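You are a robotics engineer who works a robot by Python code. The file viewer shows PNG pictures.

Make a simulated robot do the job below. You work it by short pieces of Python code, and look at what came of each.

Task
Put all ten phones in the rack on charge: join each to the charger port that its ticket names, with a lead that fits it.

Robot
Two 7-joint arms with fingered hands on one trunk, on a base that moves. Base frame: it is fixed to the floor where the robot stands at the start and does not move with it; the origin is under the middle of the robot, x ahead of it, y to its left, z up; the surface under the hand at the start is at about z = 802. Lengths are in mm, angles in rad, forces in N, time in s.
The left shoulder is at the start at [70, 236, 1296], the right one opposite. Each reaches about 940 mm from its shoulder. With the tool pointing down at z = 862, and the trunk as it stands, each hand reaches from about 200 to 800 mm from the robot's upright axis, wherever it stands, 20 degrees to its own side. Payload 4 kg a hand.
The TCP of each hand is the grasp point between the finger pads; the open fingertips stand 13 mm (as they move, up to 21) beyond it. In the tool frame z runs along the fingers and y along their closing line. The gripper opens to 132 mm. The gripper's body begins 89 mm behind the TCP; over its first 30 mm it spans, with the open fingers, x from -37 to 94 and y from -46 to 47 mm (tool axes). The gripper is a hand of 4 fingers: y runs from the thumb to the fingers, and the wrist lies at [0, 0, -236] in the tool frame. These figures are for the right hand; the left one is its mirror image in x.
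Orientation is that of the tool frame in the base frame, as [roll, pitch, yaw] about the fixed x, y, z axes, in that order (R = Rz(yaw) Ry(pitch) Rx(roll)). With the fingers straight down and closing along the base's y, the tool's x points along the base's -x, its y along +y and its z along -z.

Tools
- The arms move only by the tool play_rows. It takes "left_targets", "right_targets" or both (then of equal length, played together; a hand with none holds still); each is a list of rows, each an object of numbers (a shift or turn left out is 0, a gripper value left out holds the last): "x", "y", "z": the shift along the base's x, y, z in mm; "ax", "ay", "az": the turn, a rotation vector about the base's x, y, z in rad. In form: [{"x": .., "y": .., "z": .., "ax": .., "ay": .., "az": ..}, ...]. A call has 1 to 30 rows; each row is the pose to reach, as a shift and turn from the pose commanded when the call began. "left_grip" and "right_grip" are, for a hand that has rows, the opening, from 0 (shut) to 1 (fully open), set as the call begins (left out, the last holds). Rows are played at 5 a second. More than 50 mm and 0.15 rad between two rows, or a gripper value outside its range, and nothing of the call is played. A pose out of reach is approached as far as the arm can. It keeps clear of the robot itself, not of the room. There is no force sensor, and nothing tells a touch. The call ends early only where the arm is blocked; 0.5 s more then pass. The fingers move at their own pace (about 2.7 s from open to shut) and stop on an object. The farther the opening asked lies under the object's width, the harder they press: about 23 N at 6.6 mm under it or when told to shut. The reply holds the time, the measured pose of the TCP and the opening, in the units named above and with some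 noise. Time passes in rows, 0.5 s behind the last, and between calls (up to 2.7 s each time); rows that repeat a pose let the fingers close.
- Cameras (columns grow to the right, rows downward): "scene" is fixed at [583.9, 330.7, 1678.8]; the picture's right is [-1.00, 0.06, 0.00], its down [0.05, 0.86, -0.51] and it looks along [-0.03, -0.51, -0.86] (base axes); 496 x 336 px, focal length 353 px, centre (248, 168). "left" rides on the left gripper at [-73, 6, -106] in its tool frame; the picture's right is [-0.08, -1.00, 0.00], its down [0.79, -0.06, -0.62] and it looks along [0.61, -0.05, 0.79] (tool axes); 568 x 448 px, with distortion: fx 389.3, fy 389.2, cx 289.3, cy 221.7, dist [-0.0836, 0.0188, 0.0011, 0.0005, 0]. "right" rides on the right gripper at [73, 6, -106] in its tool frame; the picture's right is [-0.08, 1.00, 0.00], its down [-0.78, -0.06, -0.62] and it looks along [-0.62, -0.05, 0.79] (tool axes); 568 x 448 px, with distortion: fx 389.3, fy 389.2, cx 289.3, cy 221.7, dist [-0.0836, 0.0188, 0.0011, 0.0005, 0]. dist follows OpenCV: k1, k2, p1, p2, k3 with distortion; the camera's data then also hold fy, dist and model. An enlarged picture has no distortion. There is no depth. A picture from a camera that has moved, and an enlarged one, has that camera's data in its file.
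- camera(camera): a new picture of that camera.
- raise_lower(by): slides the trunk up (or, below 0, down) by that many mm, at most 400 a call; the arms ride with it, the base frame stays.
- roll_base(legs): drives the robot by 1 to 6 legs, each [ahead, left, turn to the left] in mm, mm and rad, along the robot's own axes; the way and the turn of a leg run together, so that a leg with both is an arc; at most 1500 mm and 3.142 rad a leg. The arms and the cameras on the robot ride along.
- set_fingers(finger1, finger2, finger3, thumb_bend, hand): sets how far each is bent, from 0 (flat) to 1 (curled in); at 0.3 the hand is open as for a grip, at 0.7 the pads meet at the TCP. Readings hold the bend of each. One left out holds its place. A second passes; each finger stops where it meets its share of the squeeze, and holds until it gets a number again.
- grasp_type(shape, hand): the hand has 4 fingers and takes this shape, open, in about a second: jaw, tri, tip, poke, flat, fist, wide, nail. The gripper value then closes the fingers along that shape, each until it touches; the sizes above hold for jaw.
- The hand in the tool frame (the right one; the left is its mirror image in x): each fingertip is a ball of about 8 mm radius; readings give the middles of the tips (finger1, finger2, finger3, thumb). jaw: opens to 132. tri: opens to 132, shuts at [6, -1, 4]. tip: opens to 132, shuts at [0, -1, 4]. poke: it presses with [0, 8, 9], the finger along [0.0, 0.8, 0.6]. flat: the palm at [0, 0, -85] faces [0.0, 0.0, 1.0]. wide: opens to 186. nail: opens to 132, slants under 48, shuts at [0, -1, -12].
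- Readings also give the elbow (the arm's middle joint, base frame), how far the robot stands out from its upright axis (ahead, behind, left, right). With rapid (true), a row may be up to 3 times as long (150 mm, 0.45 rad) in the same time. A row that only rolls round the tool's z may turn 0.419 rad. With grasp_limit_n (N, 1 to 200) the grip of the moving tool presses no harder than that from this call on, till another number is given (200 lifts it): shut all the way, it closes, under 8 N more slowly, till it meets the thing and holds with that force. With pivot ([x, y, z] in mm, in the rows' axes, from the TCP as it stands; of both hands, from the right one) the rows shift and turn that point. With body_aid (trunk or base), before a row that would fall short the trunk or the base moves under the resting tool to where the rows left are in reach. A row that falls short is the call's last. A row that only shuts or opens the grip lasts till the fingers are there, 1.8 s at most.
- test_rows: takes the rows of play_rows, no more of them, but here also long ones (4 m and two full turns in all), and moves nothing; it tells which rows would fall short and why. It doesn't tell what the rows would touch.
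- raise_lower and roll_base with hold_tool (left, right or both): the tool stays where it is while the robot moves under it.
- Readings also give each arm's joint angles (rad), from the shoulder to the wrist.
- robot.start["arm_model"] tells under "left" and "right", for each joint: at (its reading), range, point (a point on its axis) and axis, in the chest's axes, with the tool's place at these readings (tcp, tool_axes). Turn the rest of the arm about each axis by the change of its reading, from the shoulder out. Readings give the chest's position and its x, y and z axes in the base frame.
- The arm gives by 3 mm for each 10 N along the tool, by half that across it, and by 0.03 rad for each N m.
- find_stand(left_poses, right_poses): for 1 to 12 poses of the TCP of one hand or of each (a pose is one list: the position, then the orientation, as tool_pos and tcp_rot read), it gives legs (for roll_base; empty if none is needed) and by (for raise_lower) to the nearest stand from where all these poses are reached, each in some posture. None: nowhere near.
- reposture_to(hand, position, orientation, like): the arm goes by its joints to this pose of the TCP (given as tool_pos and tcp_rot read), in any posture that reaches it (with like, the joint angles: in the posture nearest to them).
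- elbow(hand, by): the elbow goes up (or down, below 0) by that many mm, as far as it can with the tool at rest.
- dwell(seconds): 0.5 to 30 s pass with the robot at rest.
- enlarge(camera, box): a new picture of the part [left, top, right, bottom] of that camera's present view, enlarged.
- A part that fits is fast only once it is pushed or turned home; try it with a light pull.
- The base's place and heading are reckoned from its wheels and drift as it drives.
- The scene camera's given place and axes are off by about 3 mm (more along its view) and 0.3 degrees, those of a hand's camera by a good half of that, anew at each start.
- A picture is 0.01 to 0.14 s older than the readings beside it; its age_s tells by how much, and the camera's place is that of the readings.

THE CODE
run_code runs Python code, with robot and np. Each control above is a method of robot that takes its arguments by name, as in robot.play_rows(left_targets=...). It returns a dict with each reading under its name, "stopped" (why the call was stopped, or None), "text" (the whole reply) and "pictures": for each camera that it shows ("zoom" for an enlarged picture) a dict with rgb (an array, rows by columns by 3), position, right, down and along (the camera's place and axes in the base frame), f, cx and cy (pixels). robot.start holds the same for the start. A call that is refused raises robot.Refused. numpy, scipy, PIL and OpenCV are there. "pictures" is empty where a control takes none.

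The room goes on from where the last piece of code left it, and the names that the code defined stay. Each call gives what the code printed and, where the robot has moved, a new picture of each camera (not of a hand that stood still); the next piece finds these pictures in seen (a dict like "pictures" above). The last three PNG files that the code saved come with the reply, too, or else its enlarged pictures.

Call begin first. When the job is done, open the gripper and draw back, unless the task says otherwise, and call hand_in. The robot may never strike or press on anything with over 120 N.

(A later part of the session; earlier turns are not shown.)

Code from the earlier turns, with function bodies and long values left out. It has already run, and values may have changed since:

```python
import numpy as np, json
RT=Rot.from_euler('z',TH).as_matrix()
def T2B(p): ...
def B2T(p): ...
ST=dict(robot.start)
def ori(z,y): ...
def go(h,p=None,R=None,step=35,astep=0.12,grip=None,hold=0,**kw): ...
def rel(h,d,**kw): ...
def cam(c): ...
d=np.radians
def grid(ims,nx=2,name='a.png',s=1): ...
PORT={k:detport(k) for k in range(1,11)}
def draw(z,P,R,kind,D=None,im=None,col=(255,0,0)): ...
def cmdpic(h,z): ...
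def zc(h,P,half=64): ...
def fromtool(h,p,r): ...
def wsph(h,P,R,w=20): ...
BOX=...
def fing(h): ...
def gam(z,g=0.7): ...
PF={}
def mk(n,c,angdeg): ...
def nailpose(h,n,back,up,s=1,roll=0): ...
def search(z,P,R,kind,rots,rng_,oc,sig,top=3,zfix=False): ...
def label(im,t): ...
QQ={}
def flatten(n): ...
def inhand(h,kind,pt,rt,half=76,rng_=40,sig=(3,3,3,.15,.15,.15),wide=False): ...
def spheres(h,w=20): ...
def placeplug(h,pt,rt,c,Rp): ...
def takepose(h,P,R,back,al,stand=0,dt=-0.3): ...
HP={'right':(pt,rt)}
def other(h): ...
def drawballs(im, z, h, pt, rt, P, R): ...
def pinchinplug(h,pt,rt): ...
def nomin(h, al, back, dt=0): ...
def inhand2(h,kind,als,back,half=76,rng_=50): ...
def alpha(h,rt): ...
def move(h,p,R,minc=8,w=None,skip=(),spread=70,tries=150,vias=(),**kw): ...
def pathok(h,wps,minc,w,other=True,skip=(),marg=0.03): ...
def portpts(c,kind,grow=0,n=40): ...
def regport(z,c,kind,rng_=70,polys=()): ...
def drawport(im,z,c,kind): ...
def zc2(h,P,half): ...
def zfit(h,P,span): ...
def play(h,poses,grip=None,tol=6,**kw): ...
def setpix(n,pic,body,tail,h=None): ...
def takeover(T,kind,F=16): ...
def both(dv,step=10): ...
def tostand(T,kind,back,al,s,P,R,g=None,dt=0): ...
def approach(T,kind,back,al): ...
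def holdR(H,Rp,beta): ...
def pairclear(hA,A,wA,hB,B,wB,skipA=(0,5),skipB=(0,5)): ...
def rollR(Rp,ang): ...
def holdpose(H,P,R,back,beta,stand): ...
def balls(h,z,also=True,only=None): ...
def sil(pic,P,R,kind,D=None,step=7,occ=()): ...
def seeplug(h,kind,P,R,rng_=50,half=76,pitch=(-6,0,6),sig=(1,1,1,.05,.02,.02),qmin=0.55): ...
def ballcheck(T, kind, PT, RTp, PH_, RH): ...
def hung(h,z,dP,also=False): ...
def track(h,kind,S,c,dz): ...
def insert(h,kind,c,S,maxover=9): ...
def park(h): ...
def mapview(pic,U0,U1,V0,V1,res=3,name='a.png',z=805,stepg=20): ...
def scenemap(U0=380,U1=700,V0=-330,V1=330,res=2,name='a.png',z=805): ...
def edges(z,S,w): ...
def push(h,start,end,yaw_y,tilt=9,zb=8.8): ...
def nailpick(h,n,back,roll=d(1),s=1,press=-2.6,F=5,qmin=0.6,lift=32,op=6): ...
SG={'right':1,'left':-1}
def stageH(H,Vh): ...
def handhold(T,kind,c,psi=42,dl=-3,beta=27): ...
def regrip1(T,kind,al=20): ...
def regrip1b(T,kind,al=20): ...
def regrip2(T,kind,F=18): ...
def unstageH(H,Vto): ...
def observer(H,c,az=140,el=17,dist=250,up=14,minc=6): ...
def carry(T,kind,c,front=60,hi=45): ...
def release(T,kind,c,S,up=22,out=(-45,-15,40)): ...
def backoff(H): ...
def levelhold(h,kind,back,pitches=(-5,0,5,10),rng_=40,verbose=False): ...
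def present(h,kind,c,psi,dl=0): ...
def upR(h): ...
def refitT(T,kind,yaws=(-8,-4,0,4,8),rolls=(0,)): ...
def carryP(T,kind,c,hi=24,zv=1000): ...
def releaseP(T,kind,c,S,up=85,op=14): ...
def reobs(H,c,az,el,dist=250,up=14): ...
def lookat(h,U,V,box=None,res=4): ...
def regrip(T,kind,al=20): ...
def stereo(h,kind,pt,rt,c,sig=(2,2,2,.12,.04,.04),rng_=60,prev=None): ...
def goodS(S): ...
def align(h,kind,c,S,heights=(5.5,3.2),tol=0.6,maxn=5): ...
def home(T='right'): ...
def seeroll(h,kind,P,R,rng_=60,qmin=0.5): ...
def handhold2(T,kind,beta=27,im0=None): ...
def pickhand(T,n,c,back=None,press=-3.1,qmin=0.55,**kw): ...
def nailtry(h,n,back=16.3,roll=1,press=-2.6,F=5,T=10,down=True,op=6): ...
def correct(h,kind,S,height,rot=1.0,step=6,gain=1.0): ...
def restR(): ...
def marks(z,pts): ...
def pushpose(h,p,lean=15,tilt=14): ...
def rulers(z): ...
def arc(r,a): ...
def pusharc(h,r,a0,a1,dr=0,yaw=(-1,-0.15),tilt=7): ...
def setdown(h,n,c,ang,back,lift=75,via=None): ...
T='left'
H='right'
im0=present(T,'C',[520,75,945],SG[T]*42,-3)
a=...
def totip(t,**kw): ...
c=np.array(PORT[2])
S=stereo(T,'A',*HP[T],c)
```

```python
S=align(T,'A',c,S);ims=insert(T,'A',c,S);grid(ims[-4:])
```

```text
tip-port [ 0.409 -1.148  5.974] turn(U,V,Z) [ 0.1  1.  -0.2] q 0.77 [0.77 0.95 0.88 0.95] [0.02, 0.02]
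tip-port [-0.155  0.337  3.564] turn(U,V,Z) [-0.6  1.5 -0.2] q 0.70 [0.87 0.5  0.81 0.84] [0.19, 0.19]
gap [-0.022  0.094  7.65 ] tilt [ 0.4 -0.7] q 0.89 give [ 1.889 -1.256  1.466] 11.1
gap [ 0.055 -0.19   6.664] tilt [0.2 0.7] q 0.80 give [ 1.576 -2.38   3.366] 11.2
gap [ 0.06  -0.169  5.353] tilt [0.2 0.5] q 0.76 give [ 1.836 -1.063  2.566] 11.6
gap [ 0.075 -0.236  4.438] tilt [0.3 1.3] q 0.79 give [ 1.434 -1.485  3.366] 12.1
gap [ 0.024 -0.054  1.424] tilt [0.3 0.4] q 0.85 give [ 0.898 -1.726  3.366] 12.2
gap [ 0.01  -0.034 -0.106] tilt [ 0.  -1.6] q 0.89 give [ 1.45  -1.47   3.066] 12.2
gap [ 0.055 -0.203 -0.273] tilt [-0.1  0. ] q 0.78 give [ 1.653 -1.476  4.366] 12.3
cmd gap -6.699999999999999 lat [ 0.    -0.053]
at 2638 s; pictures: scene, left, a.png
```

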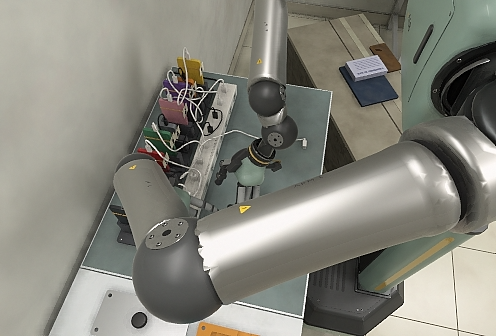

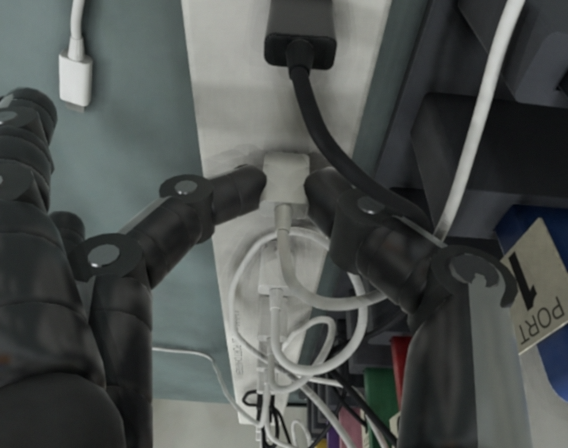

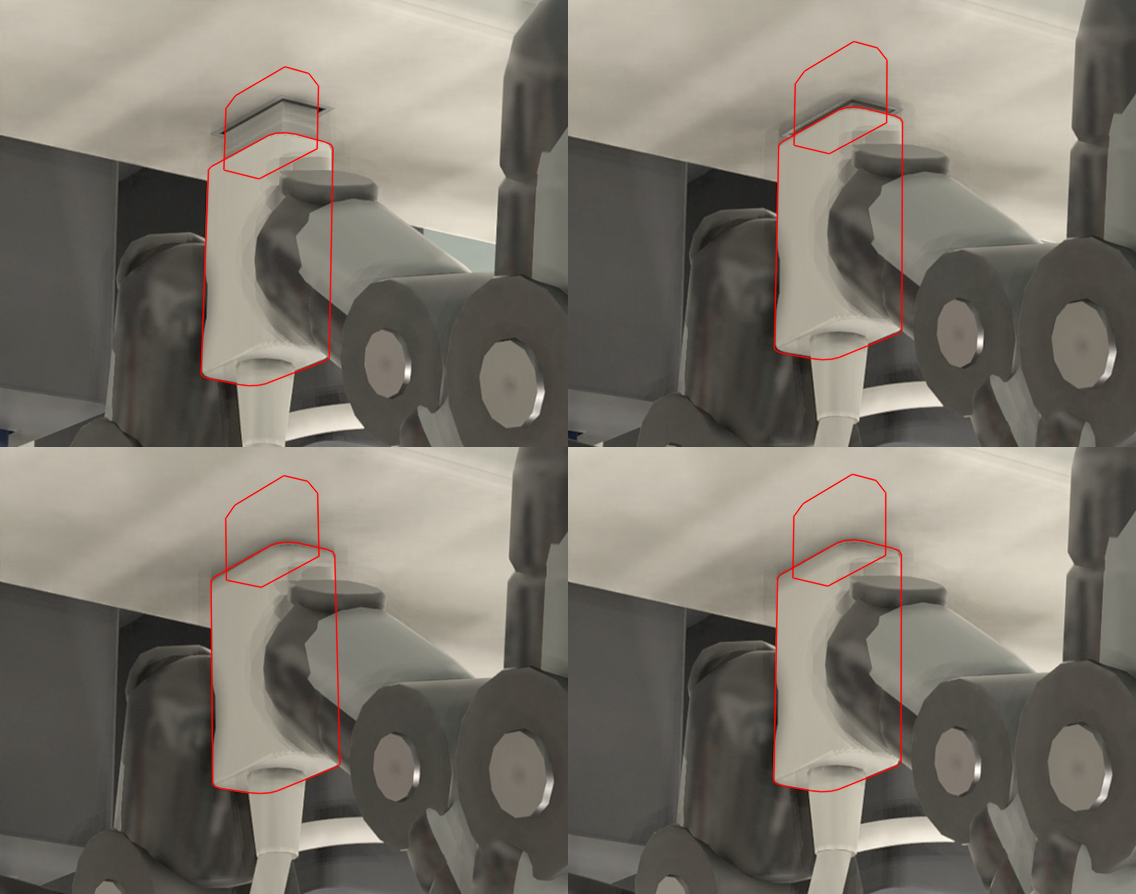

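```python
ims=release(T,'A',c,S,up=58,out=(-40,0,25));grid(ims+[cam(T),cam(H)])
```

```text
at 2645 s; pictures: scene, left, a.png
```

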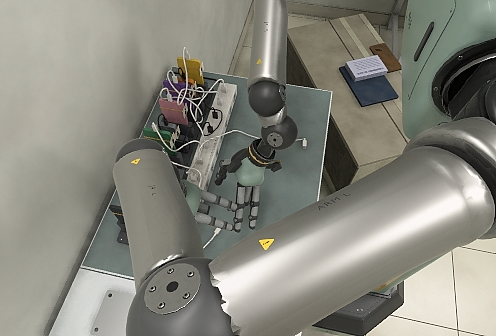

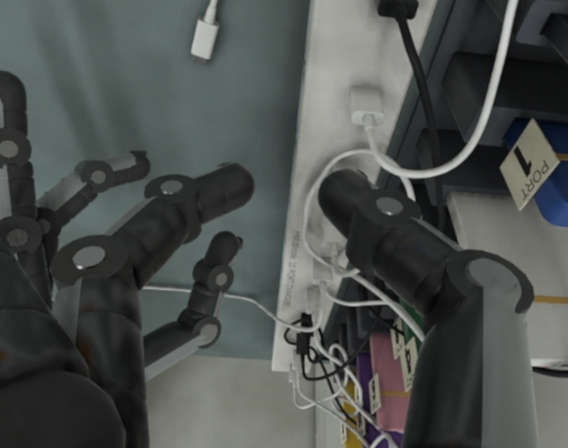

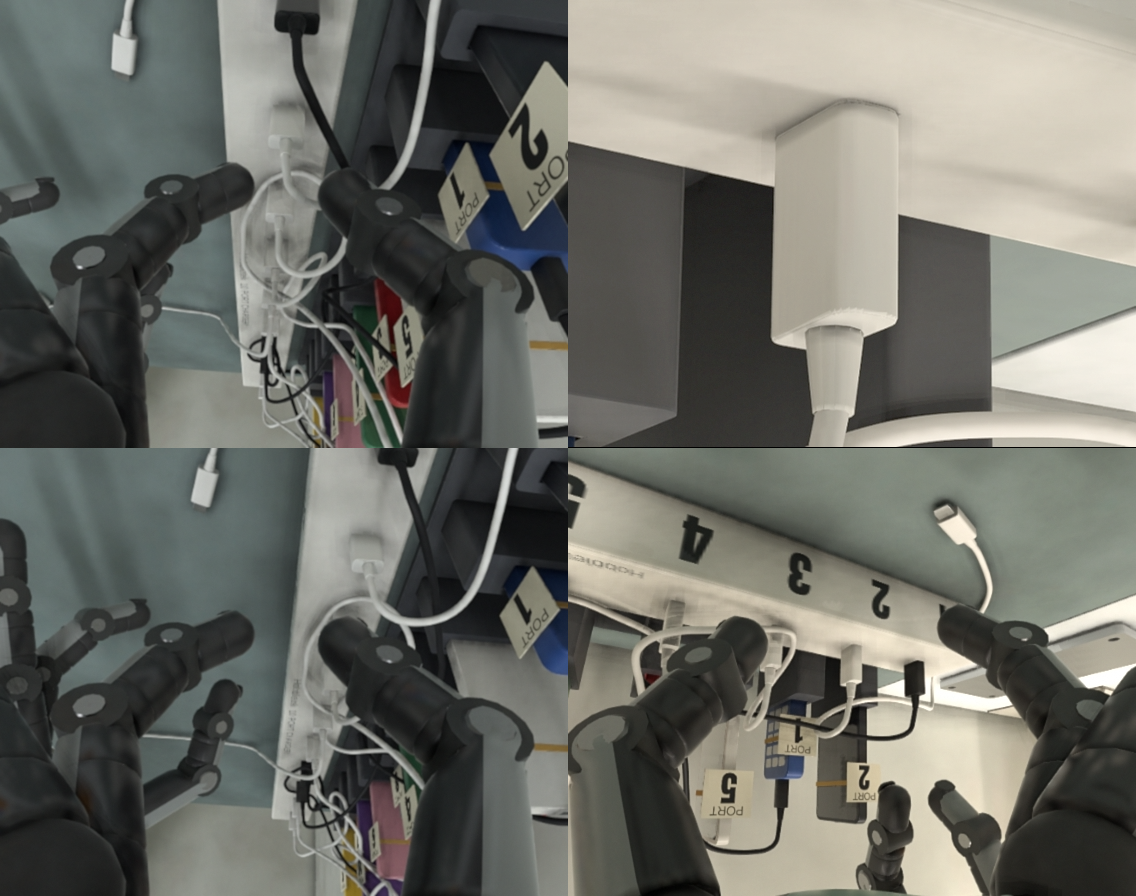

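```python
backoff(H);restR()
rel('left',[-70,0,25]);park('left')
out=scenemap(500,860,0,360,res=2.6)
```

```text
at 2655 s; pictures: scene, right, left, a.png
```

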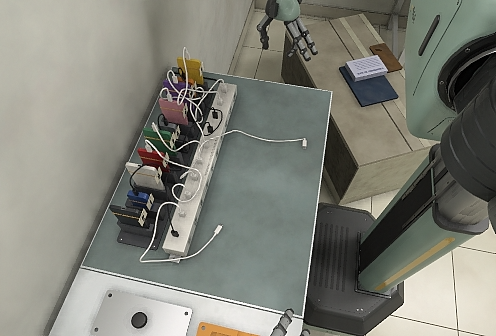

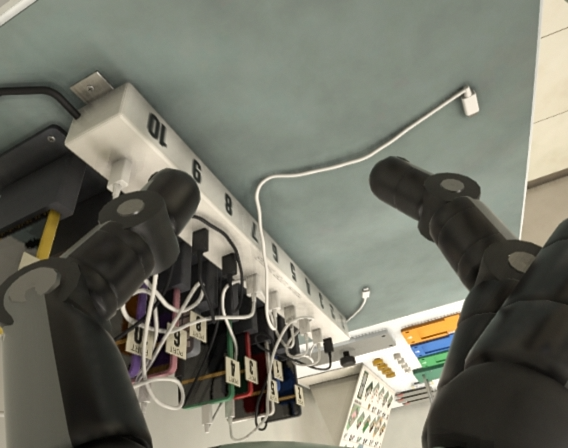

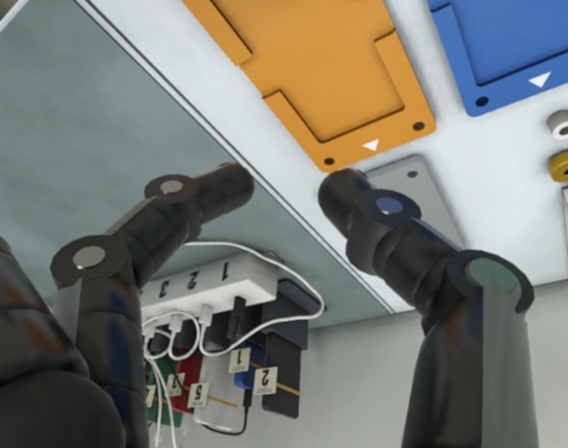

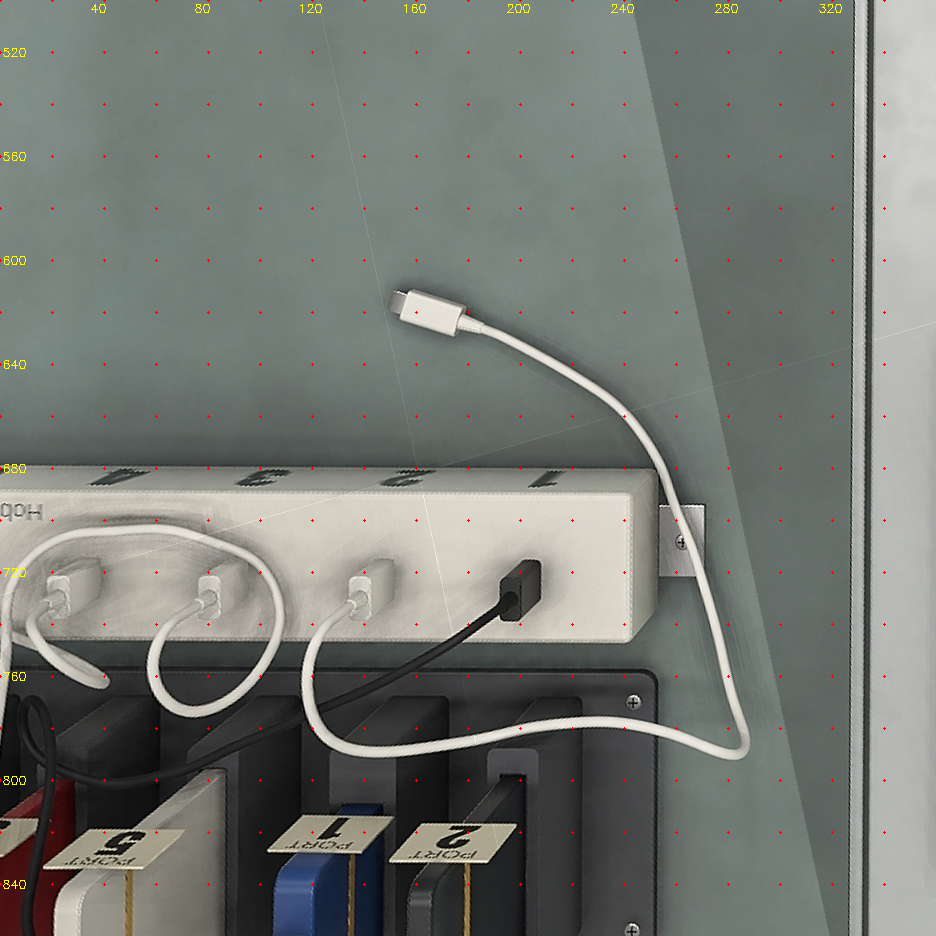

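```python
move('left',[560,282,1010],ori([0,-0.3,-1],[-1,-0.4,0]))
move('left',[560,230,900],ori([0,0,-1],[-0.2,-1,0]),grip=1,w=132)
push('left',(638,163),[(625,164),(612,166),(600,168),(592,170)],(-0.2,-1),tilt=9)
go('left',grip=22/132)
pic=lookat('left',560,170,box=(500,680,60,300),res=4)
```

```text
push err [-0.056 -0.176 -0.493] [ 0.819 -0.002 -0.593]
at 2670 s; pictures: scene, left, a.png
```

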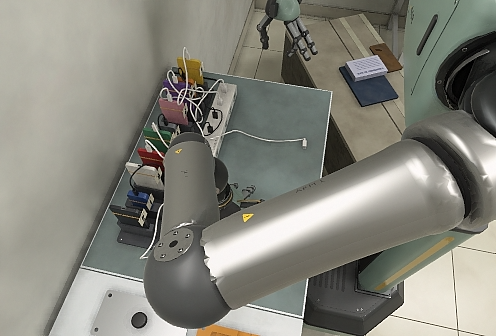

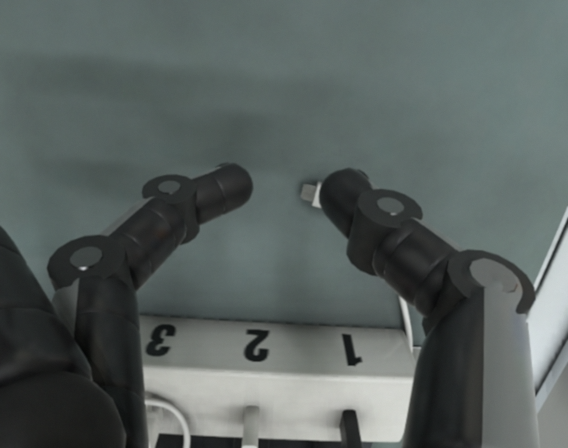

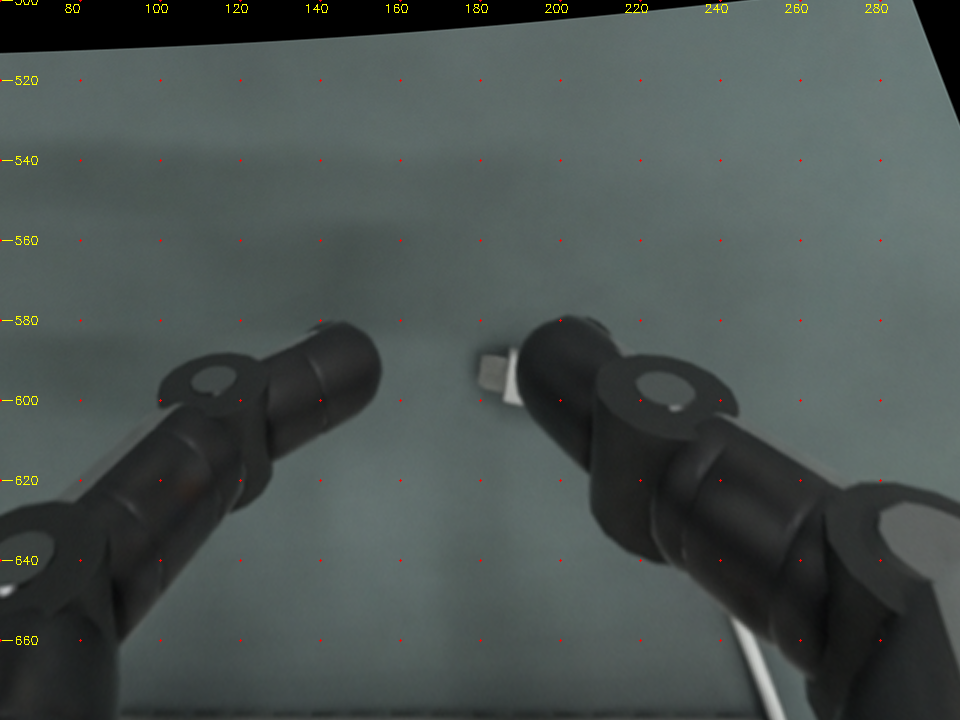

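```python
pic=lookat('left',600,210,box=(520,700,100,320),res=4)
```

```text
at 2671 s; pictures: scene, left, a.png
```

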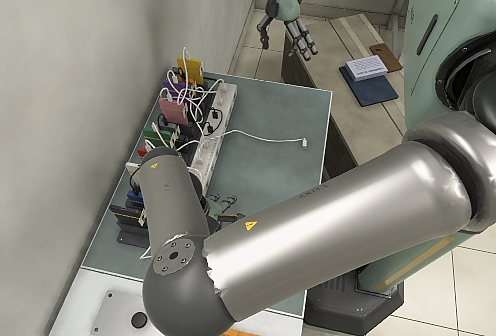

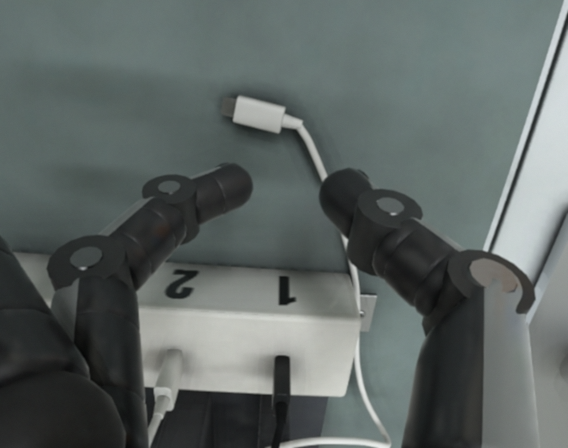

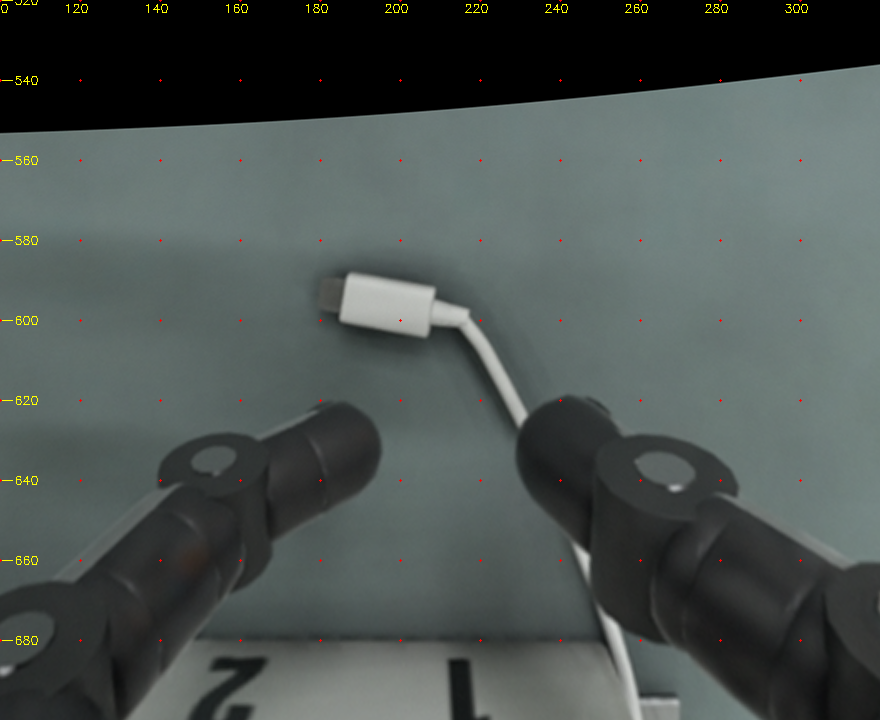

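```python
go('left',[590,240,880],ori([0,0,-1],[-0.2,-1,0]),grip=1,hold=8)
KC=np.array([598.,217.])
pusharc('left',29,-50,-126,dr=-4,yaw=(-0.2,-1),tilt=9)
go('left',grip=22/132)
pic=lookat('left',590,210,box=(520,700,100,320),res=4)
```

```text
push err [0.118 0.893 0.107] [ 0.499  0.302 -0.693]
at 2687 s; pictures: scene, left, a.png
```

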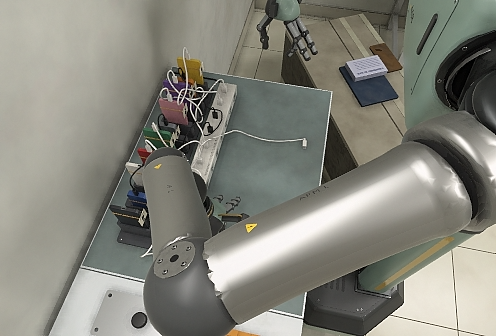

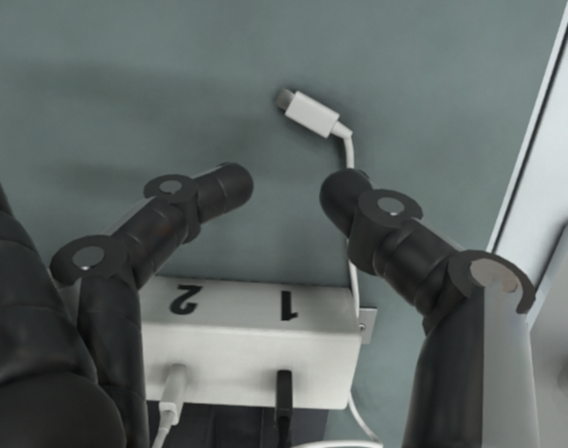

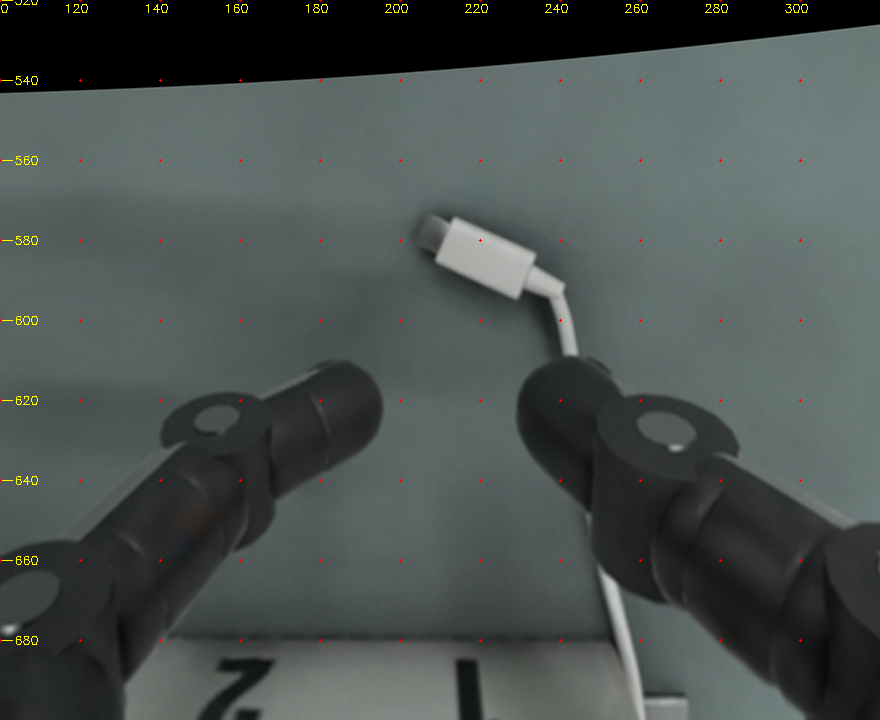

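```python
go('left',[590,260,880],ori([0,0,-1],[-0.2,-1,0]),grip=1,hold=8)
push('left',(604,220),[(590,221),(577,223),(565,225)],(-0.2,-1),tilt=9)
go('left',grip=22/132)
pic=lookat('left',565,225,box=(490,690,110,330),res=4)
```

```text
Traceback (most recent call last):
  File "code275", line 2, in <module>
    push('left',(604,220),[(590,221),(577,223),(565,225)],(-0.2,-1),tilt=9)
    ~~~~^^^^^^^^^^^^^^^^^^^^^^^^^^^^^^^^^^^^^^^^^^^^^^^^^^^^^^^^^^^^^^^^^^^
RuntimeError: push clearance (np.float64(-3.9), 'stuff', 5)
at 2690 s; pictures: scene, left
```

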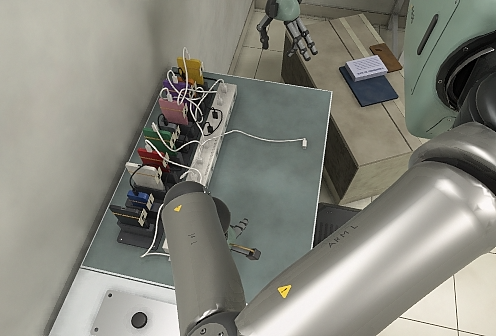

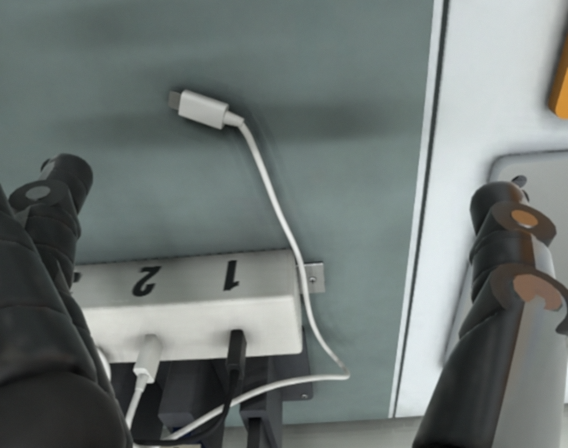

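```python
push('left',(604,220),[(590,221),(577,223),(565,225)],(0.8,-0.6),tilt=9)
go('left',grip=22/132)
pic=lookat('left',565,225,box=(490,690,110,330),res=4)
```

```text
push err [ 1.947  0.139 -0.793] [0.368 0.869 0.507]
at 2702 s; pictures: scene, left, a.png
```

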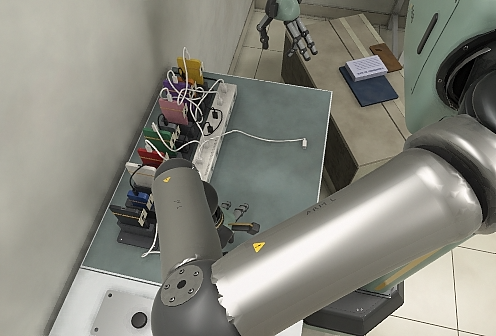

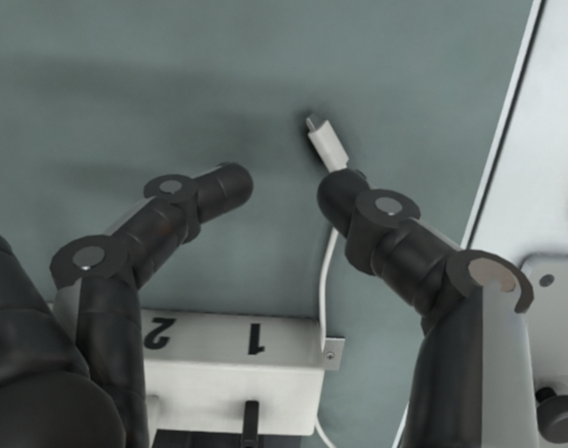

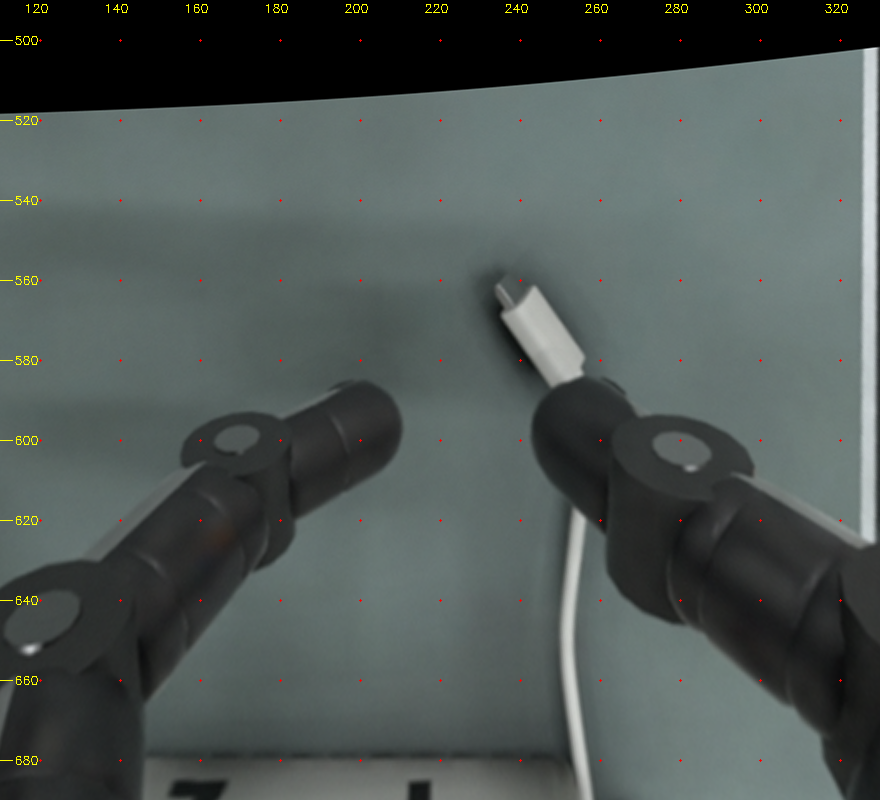

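```python
pic=lookat('left',585,246,box=(520,640,190,310),res=6)
z=zc('left',T2B([574,246,806]),56)
mk('10C',(574,246),213);P,R=PF['10C'];out=[]
for r in (-70,-50,-30,30,50,70,90):
    P1,R1,q=search(z,P+[0,0,2],R,'C',[(0,0,r)],50,balls('left',z),(3,3,3,.05,.1,.15));out.append((q,P1,R1));print(r,round(q,2),B2T(P1),RT.T@R1[:,0],RT.T@R1[:,2])
out.sort(key=lambda o:-o[0]);grid([gam(z)]+[draw(z,o[1],o[2],'C',im=gam(z)) for o in out[:1]])
```

```text
-70 0.58 [563.712 239.031 806.277] [ 0.253 -0.318 -0.914] [-0.819 -0.573 -0.028]
-50 0.85 [564.335 238.295 806.571] [ 0.446 -0.549 -0.707] [-0.814 -0.576 -0.066]
-30 0.88 [564.466 238.205 804.817] [ 0.445 -0.593 -0.672] [-0.817 -0.576 -0.032]
30 0.85 [564.459 238.436 806.16 ] [ 0.36  -0.505  0.785] [-0.819 -0.574  0.007]
50 0.96 [564.141 238.496 808.888] [ 0.331 -0.465  0.821] [-0.819 -0.574  0.006]
70 0.9 [564.09  238.504 809.212] [ 0.321 -0.459  0.829] [-0.819 -0.574 -0.   ]
90 0.48 [563.42  240.008 807.123] [ 0.033 -0.045  0.998] [-0.82  -0.573  0.001]
at 2703 s; pictures: scene, left, a.png
```

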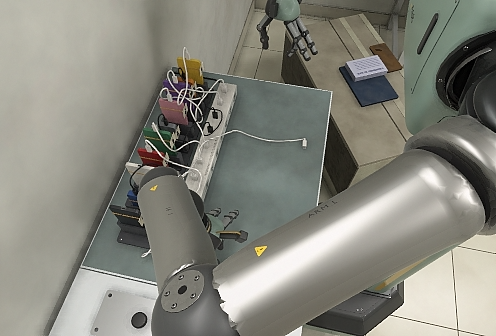

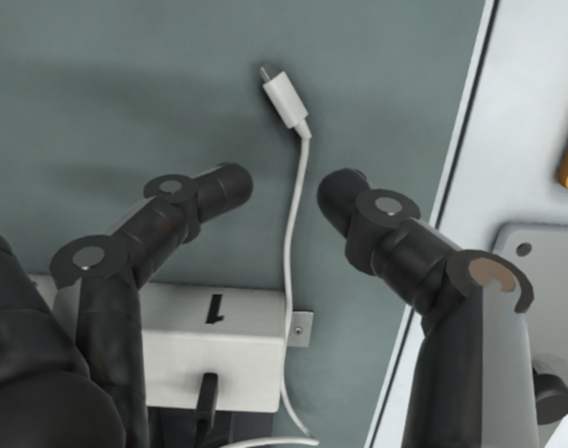

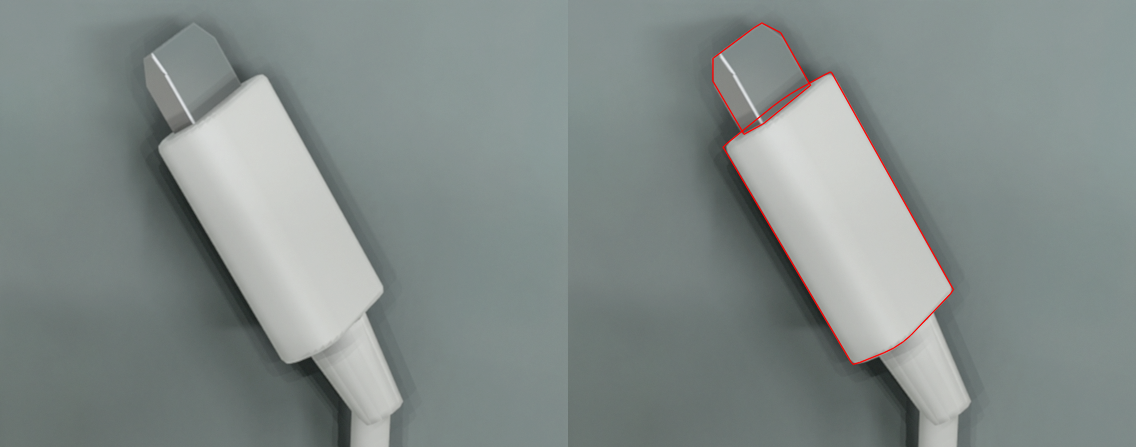

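```python
cc=np.array([573.,244.7])+np.array([-0.82,-0.57])*2;n_=np.array([0.574,-0.819])
go('left',[570,250,880],ori([0,0,-1],[0.8,-0.6,0]),grip=1,hold=8)
push('left',cc-17*n_,[cc-8*n_,cc-2*n_,cc+3*n_,cc+7*n_],(0.9,-0.44),tilt=9,zb=15.2)
go('left',grip=22/132)
pic=lookat('left',585,240,box=(520,640,180,300),res=6)
```

```text
push err [ 1.276 -0.682  0.407] [ 0.626 -0.437 -0.193]
at 2718 s; pictures: scene, left, a.png
```

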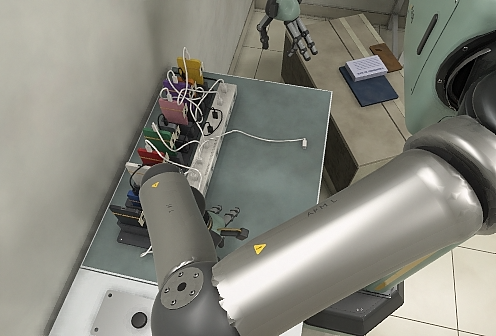

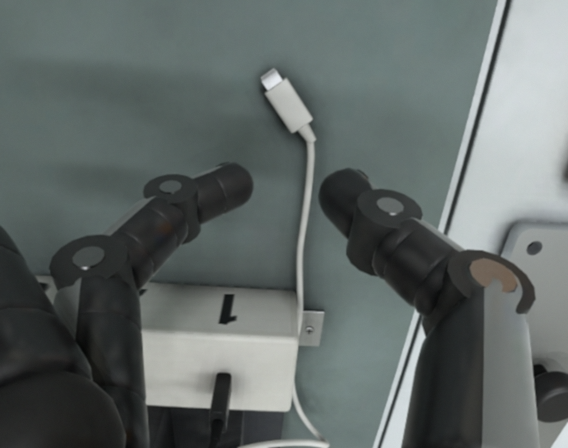

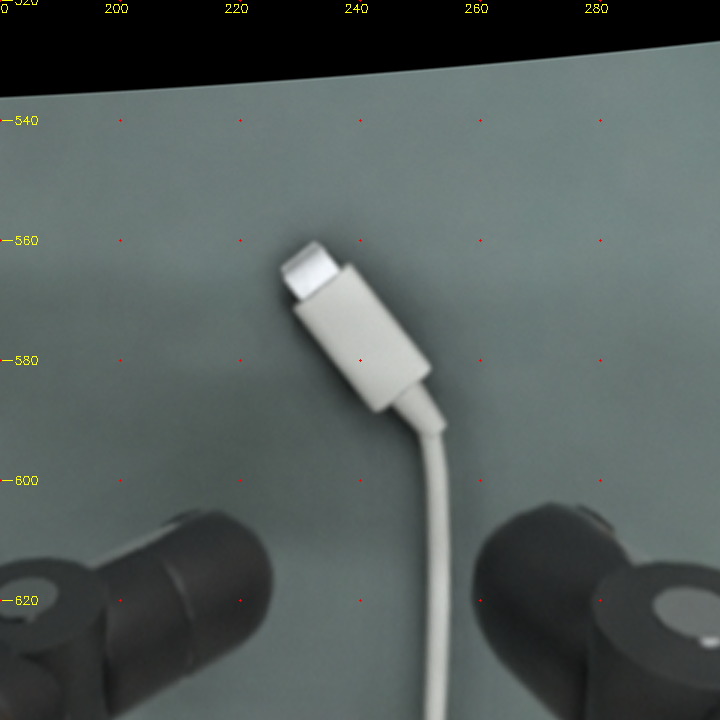

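```python
mk('10C',(576,240),218)
stageH(H,75)
a=nailpick(T,'10C',16.3,press=-2.6,F=10,qmin=0.55);grid(a,name='b.png')
im0=present(T,'C',[520,100,945],SG[T]*42,-3)
print(fing(T))
if QQ['hand']<0.45:grid([im0]);raise RuntimeError('poor hold')
grid(handhold2(T,'C',27,im0))
```

```text
Traceback (most recent call last):
  File "code279", line 3, in <module>
    a=nailpick(T,'10C',16.3,press=-2.6,F=10,qmin=0.55);grid(a,name='b.png')
  File "code51", line 14, in move
    if cl[0]<minc:raise RuntimeError(f'goal clearance {cl}')
                  ^^^^^^^^^^^^^^^^^^^^^^^^^^^^^^^^^^^^^^^^^^
RuntimeError: goal clearance (np.float64(1.7), 'charger', 20)
at 2722 s; pictures: scene, right, left
```

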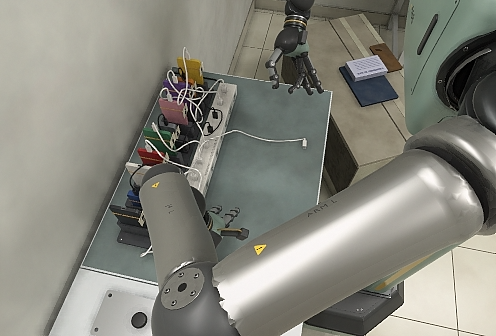

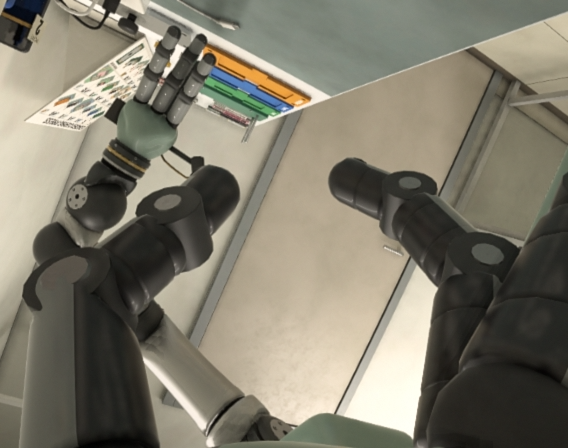

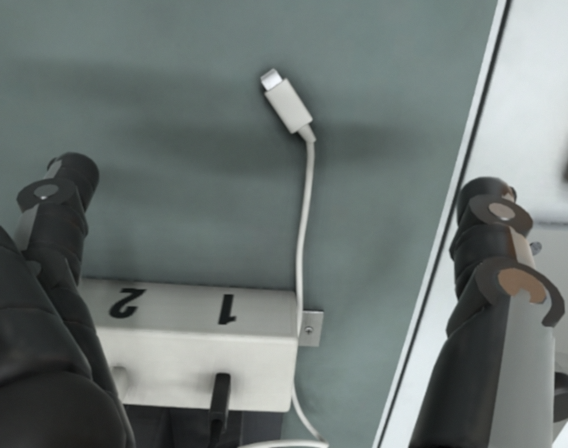

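```python
print(BOX['charger'])
for up in (35,12,0):
    p,Rt=nailpose(T,'10C',16.3,up,1,d(1));X,r=wsph(T,T2B(p),Rt,20)
    print(up,[(i,X[i].round(),r[i]) for i in range(len(r)) if X[i][0]+r[i]>660])
# real finger position
F=np.array(ST['left_fingertips']);print(F)
pic=cmdpic(T,cam(T));mapview(pic,600,720,120,280,res=6)
```

```text
([672, -303, 802], [733, 248, 843])
35 [(20, array([658., 181., 845.]), np.float64(12.0)), (21, array([651., 190., 872.]), np.float64(10.5))]
12 [(20, array([658., 181., 822.]), np.float64(12.0)), (21, array([651., 190., 849.]), np.float64(10.5))]
0 [(20, array([658., 181., 810.]), np.float64(12.0)), (21, array([651., 190., 837.]), np.float64(10.5))]
[[-22.6 102.3 -11.9]
 [  0.2  72.7   5.9]
 [ 23.3 102.7 -11.5]
 [ -0.1 -72.    5.6]]
at 2722 s; pictures: a.png
```

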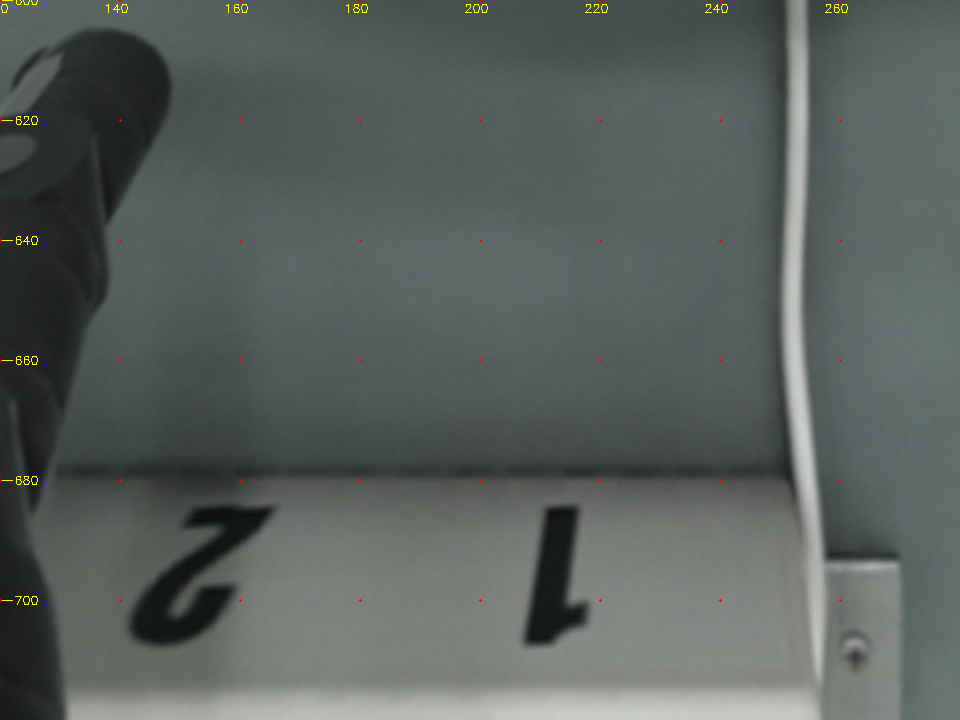

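```python
go(T,grip=18/132,hold=10)
BOX['charger'][0][0]=677.5
try:
    a=nailpick(T,'10C',16.3,press=-2.6,F=10,qmin=0.55);grid(a,name='b.png')
    rel(T,[-12,0,25],step=10)
finally:BOX['charger'][0][0]=672
im0=present(T,'C',[520,90,945],SG[T]*42,-3)
print(fing(T))
if QQ['hand']<0.45:grid([im0]);raise RuntimeError('poor hold')
grid(handhold2(T,'C',27,im0))
```

```text
10C c=[576.842 240.722 805.266] ang=218.2 q 0.90
10C c=[576.794 241.35  805.201] ang=218.3 q 0.81
press [ 1.914 -0.666  1.788]
f[-0.3, 9.7, -10.9] t[-0.4, -13.8, -12.8] s[23.0, 95.3, -5.6] w6.8 b[0.08, 0.74, 0.08, 0.9]
f[-0.3, 9.7, -10.9] t[-0.5, -13.8, -11.8] s[22.7, 81.0, 2.8] w4.8 b[0.18, 0.74, 0.23, 0.89]
level [-17.103  -1.358  -3.651] a [-1.     0.025  0.001] w [0.025 1.    0.014] q [0.42 0.41 0.45]
[array([ 11.376,   7.393, -16.526]), array([-12.132,   7.973, -16.915])]
Traceback (most recent call last):
  File "code281", line 4, in <module>
    a=nailpick(T,'10C',16.3,press=-2.6,F=10,qmin=0.55);grid(a,name='b.png')
RuntimeError: poor hold
at 2735 s; pictures: scene, left, a.png
```

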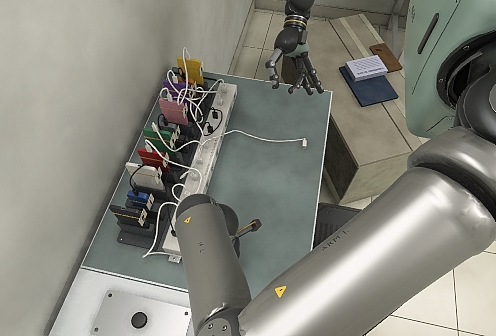

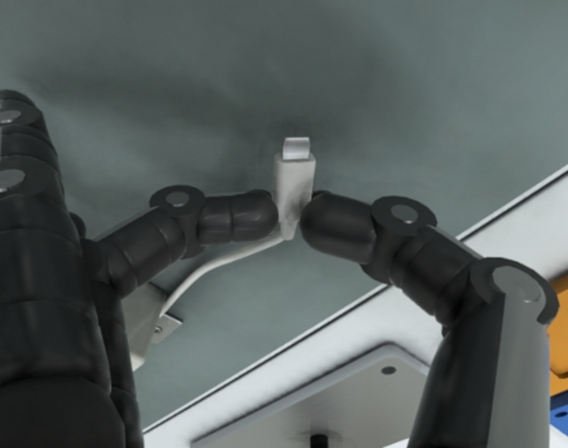

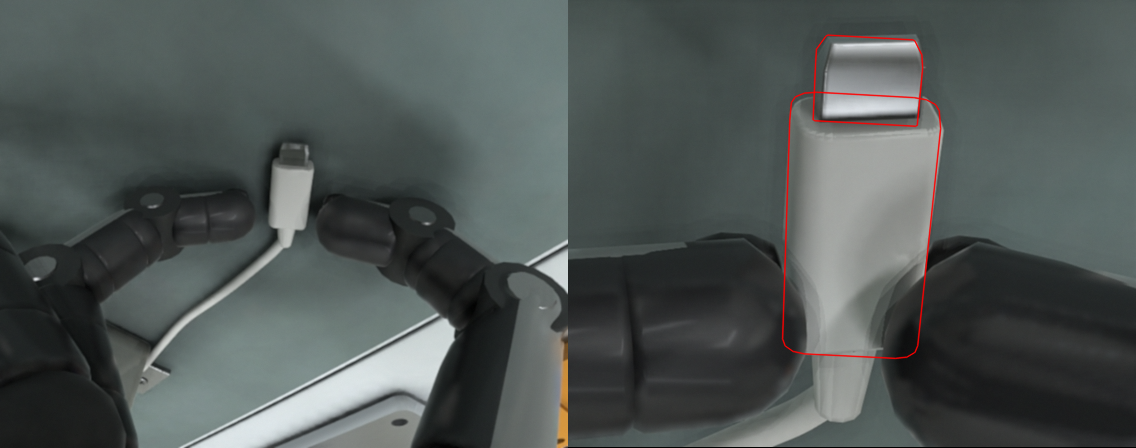

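```python
rel(T,[-12,0,25],step=10)
im0=present(T,'C',[520,90,945],SG[T]*42,-3)
print(fing(T));grid([im0,cam(T)])
```

```text
level [-16.75   -1.121  -2.645] a [-0.999 -0.001  0.053] w [-0.002  1.    -0.016] q [0.53 0.61 0.68]
f[-0.1, 9.5, -10.4] t[-0.1, -14.1, -12.8] s[23.2, 76.9, 4.0] w4.5 b[0.18, 0.73, 0.27, 0.89]
at 2741 s; pictures: scene, left, a.png
```

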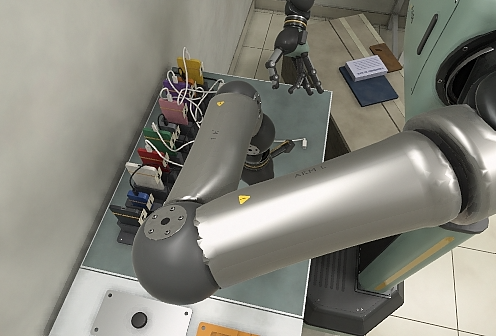

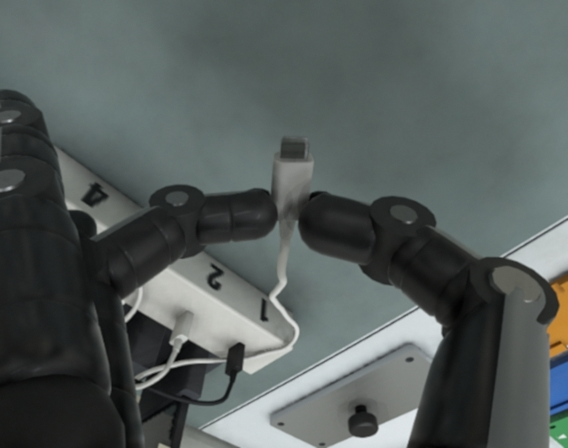

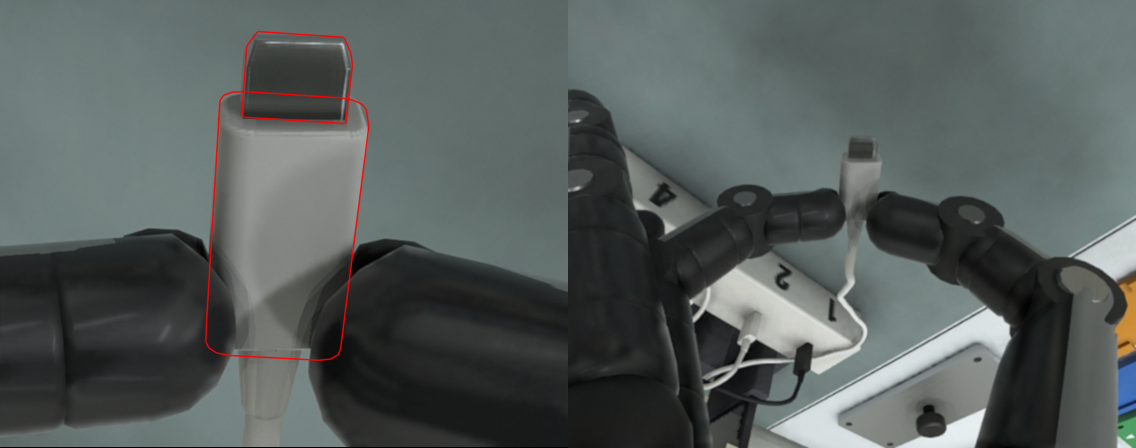

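```python
grid(handhold2(T,'C',27,im0)+[gam(zc(T,fromtool(T,*HP[T])[0],80))])
```

```text
seeroll right shift [-0.068 -0.896 -0.062] turn [-3.1  0.2  5.9] q [0.84]
see right shift(w,t,a) [-0.163  0.561 -0.359] turn [ 0.8 -0.2 -0.7] depth 0.4 q 0.77 pinch [ 0.107 -0.119 -4.006]
f[-0.1, 9.5, -10.4] t[-0.1, -14.1, -12.8] s[23.2, 76.9, 4.0] w4.7 b[0.17, 0.73, 0.27, 0.89]
at 2747 s; pictures: scene, right, a.png
```

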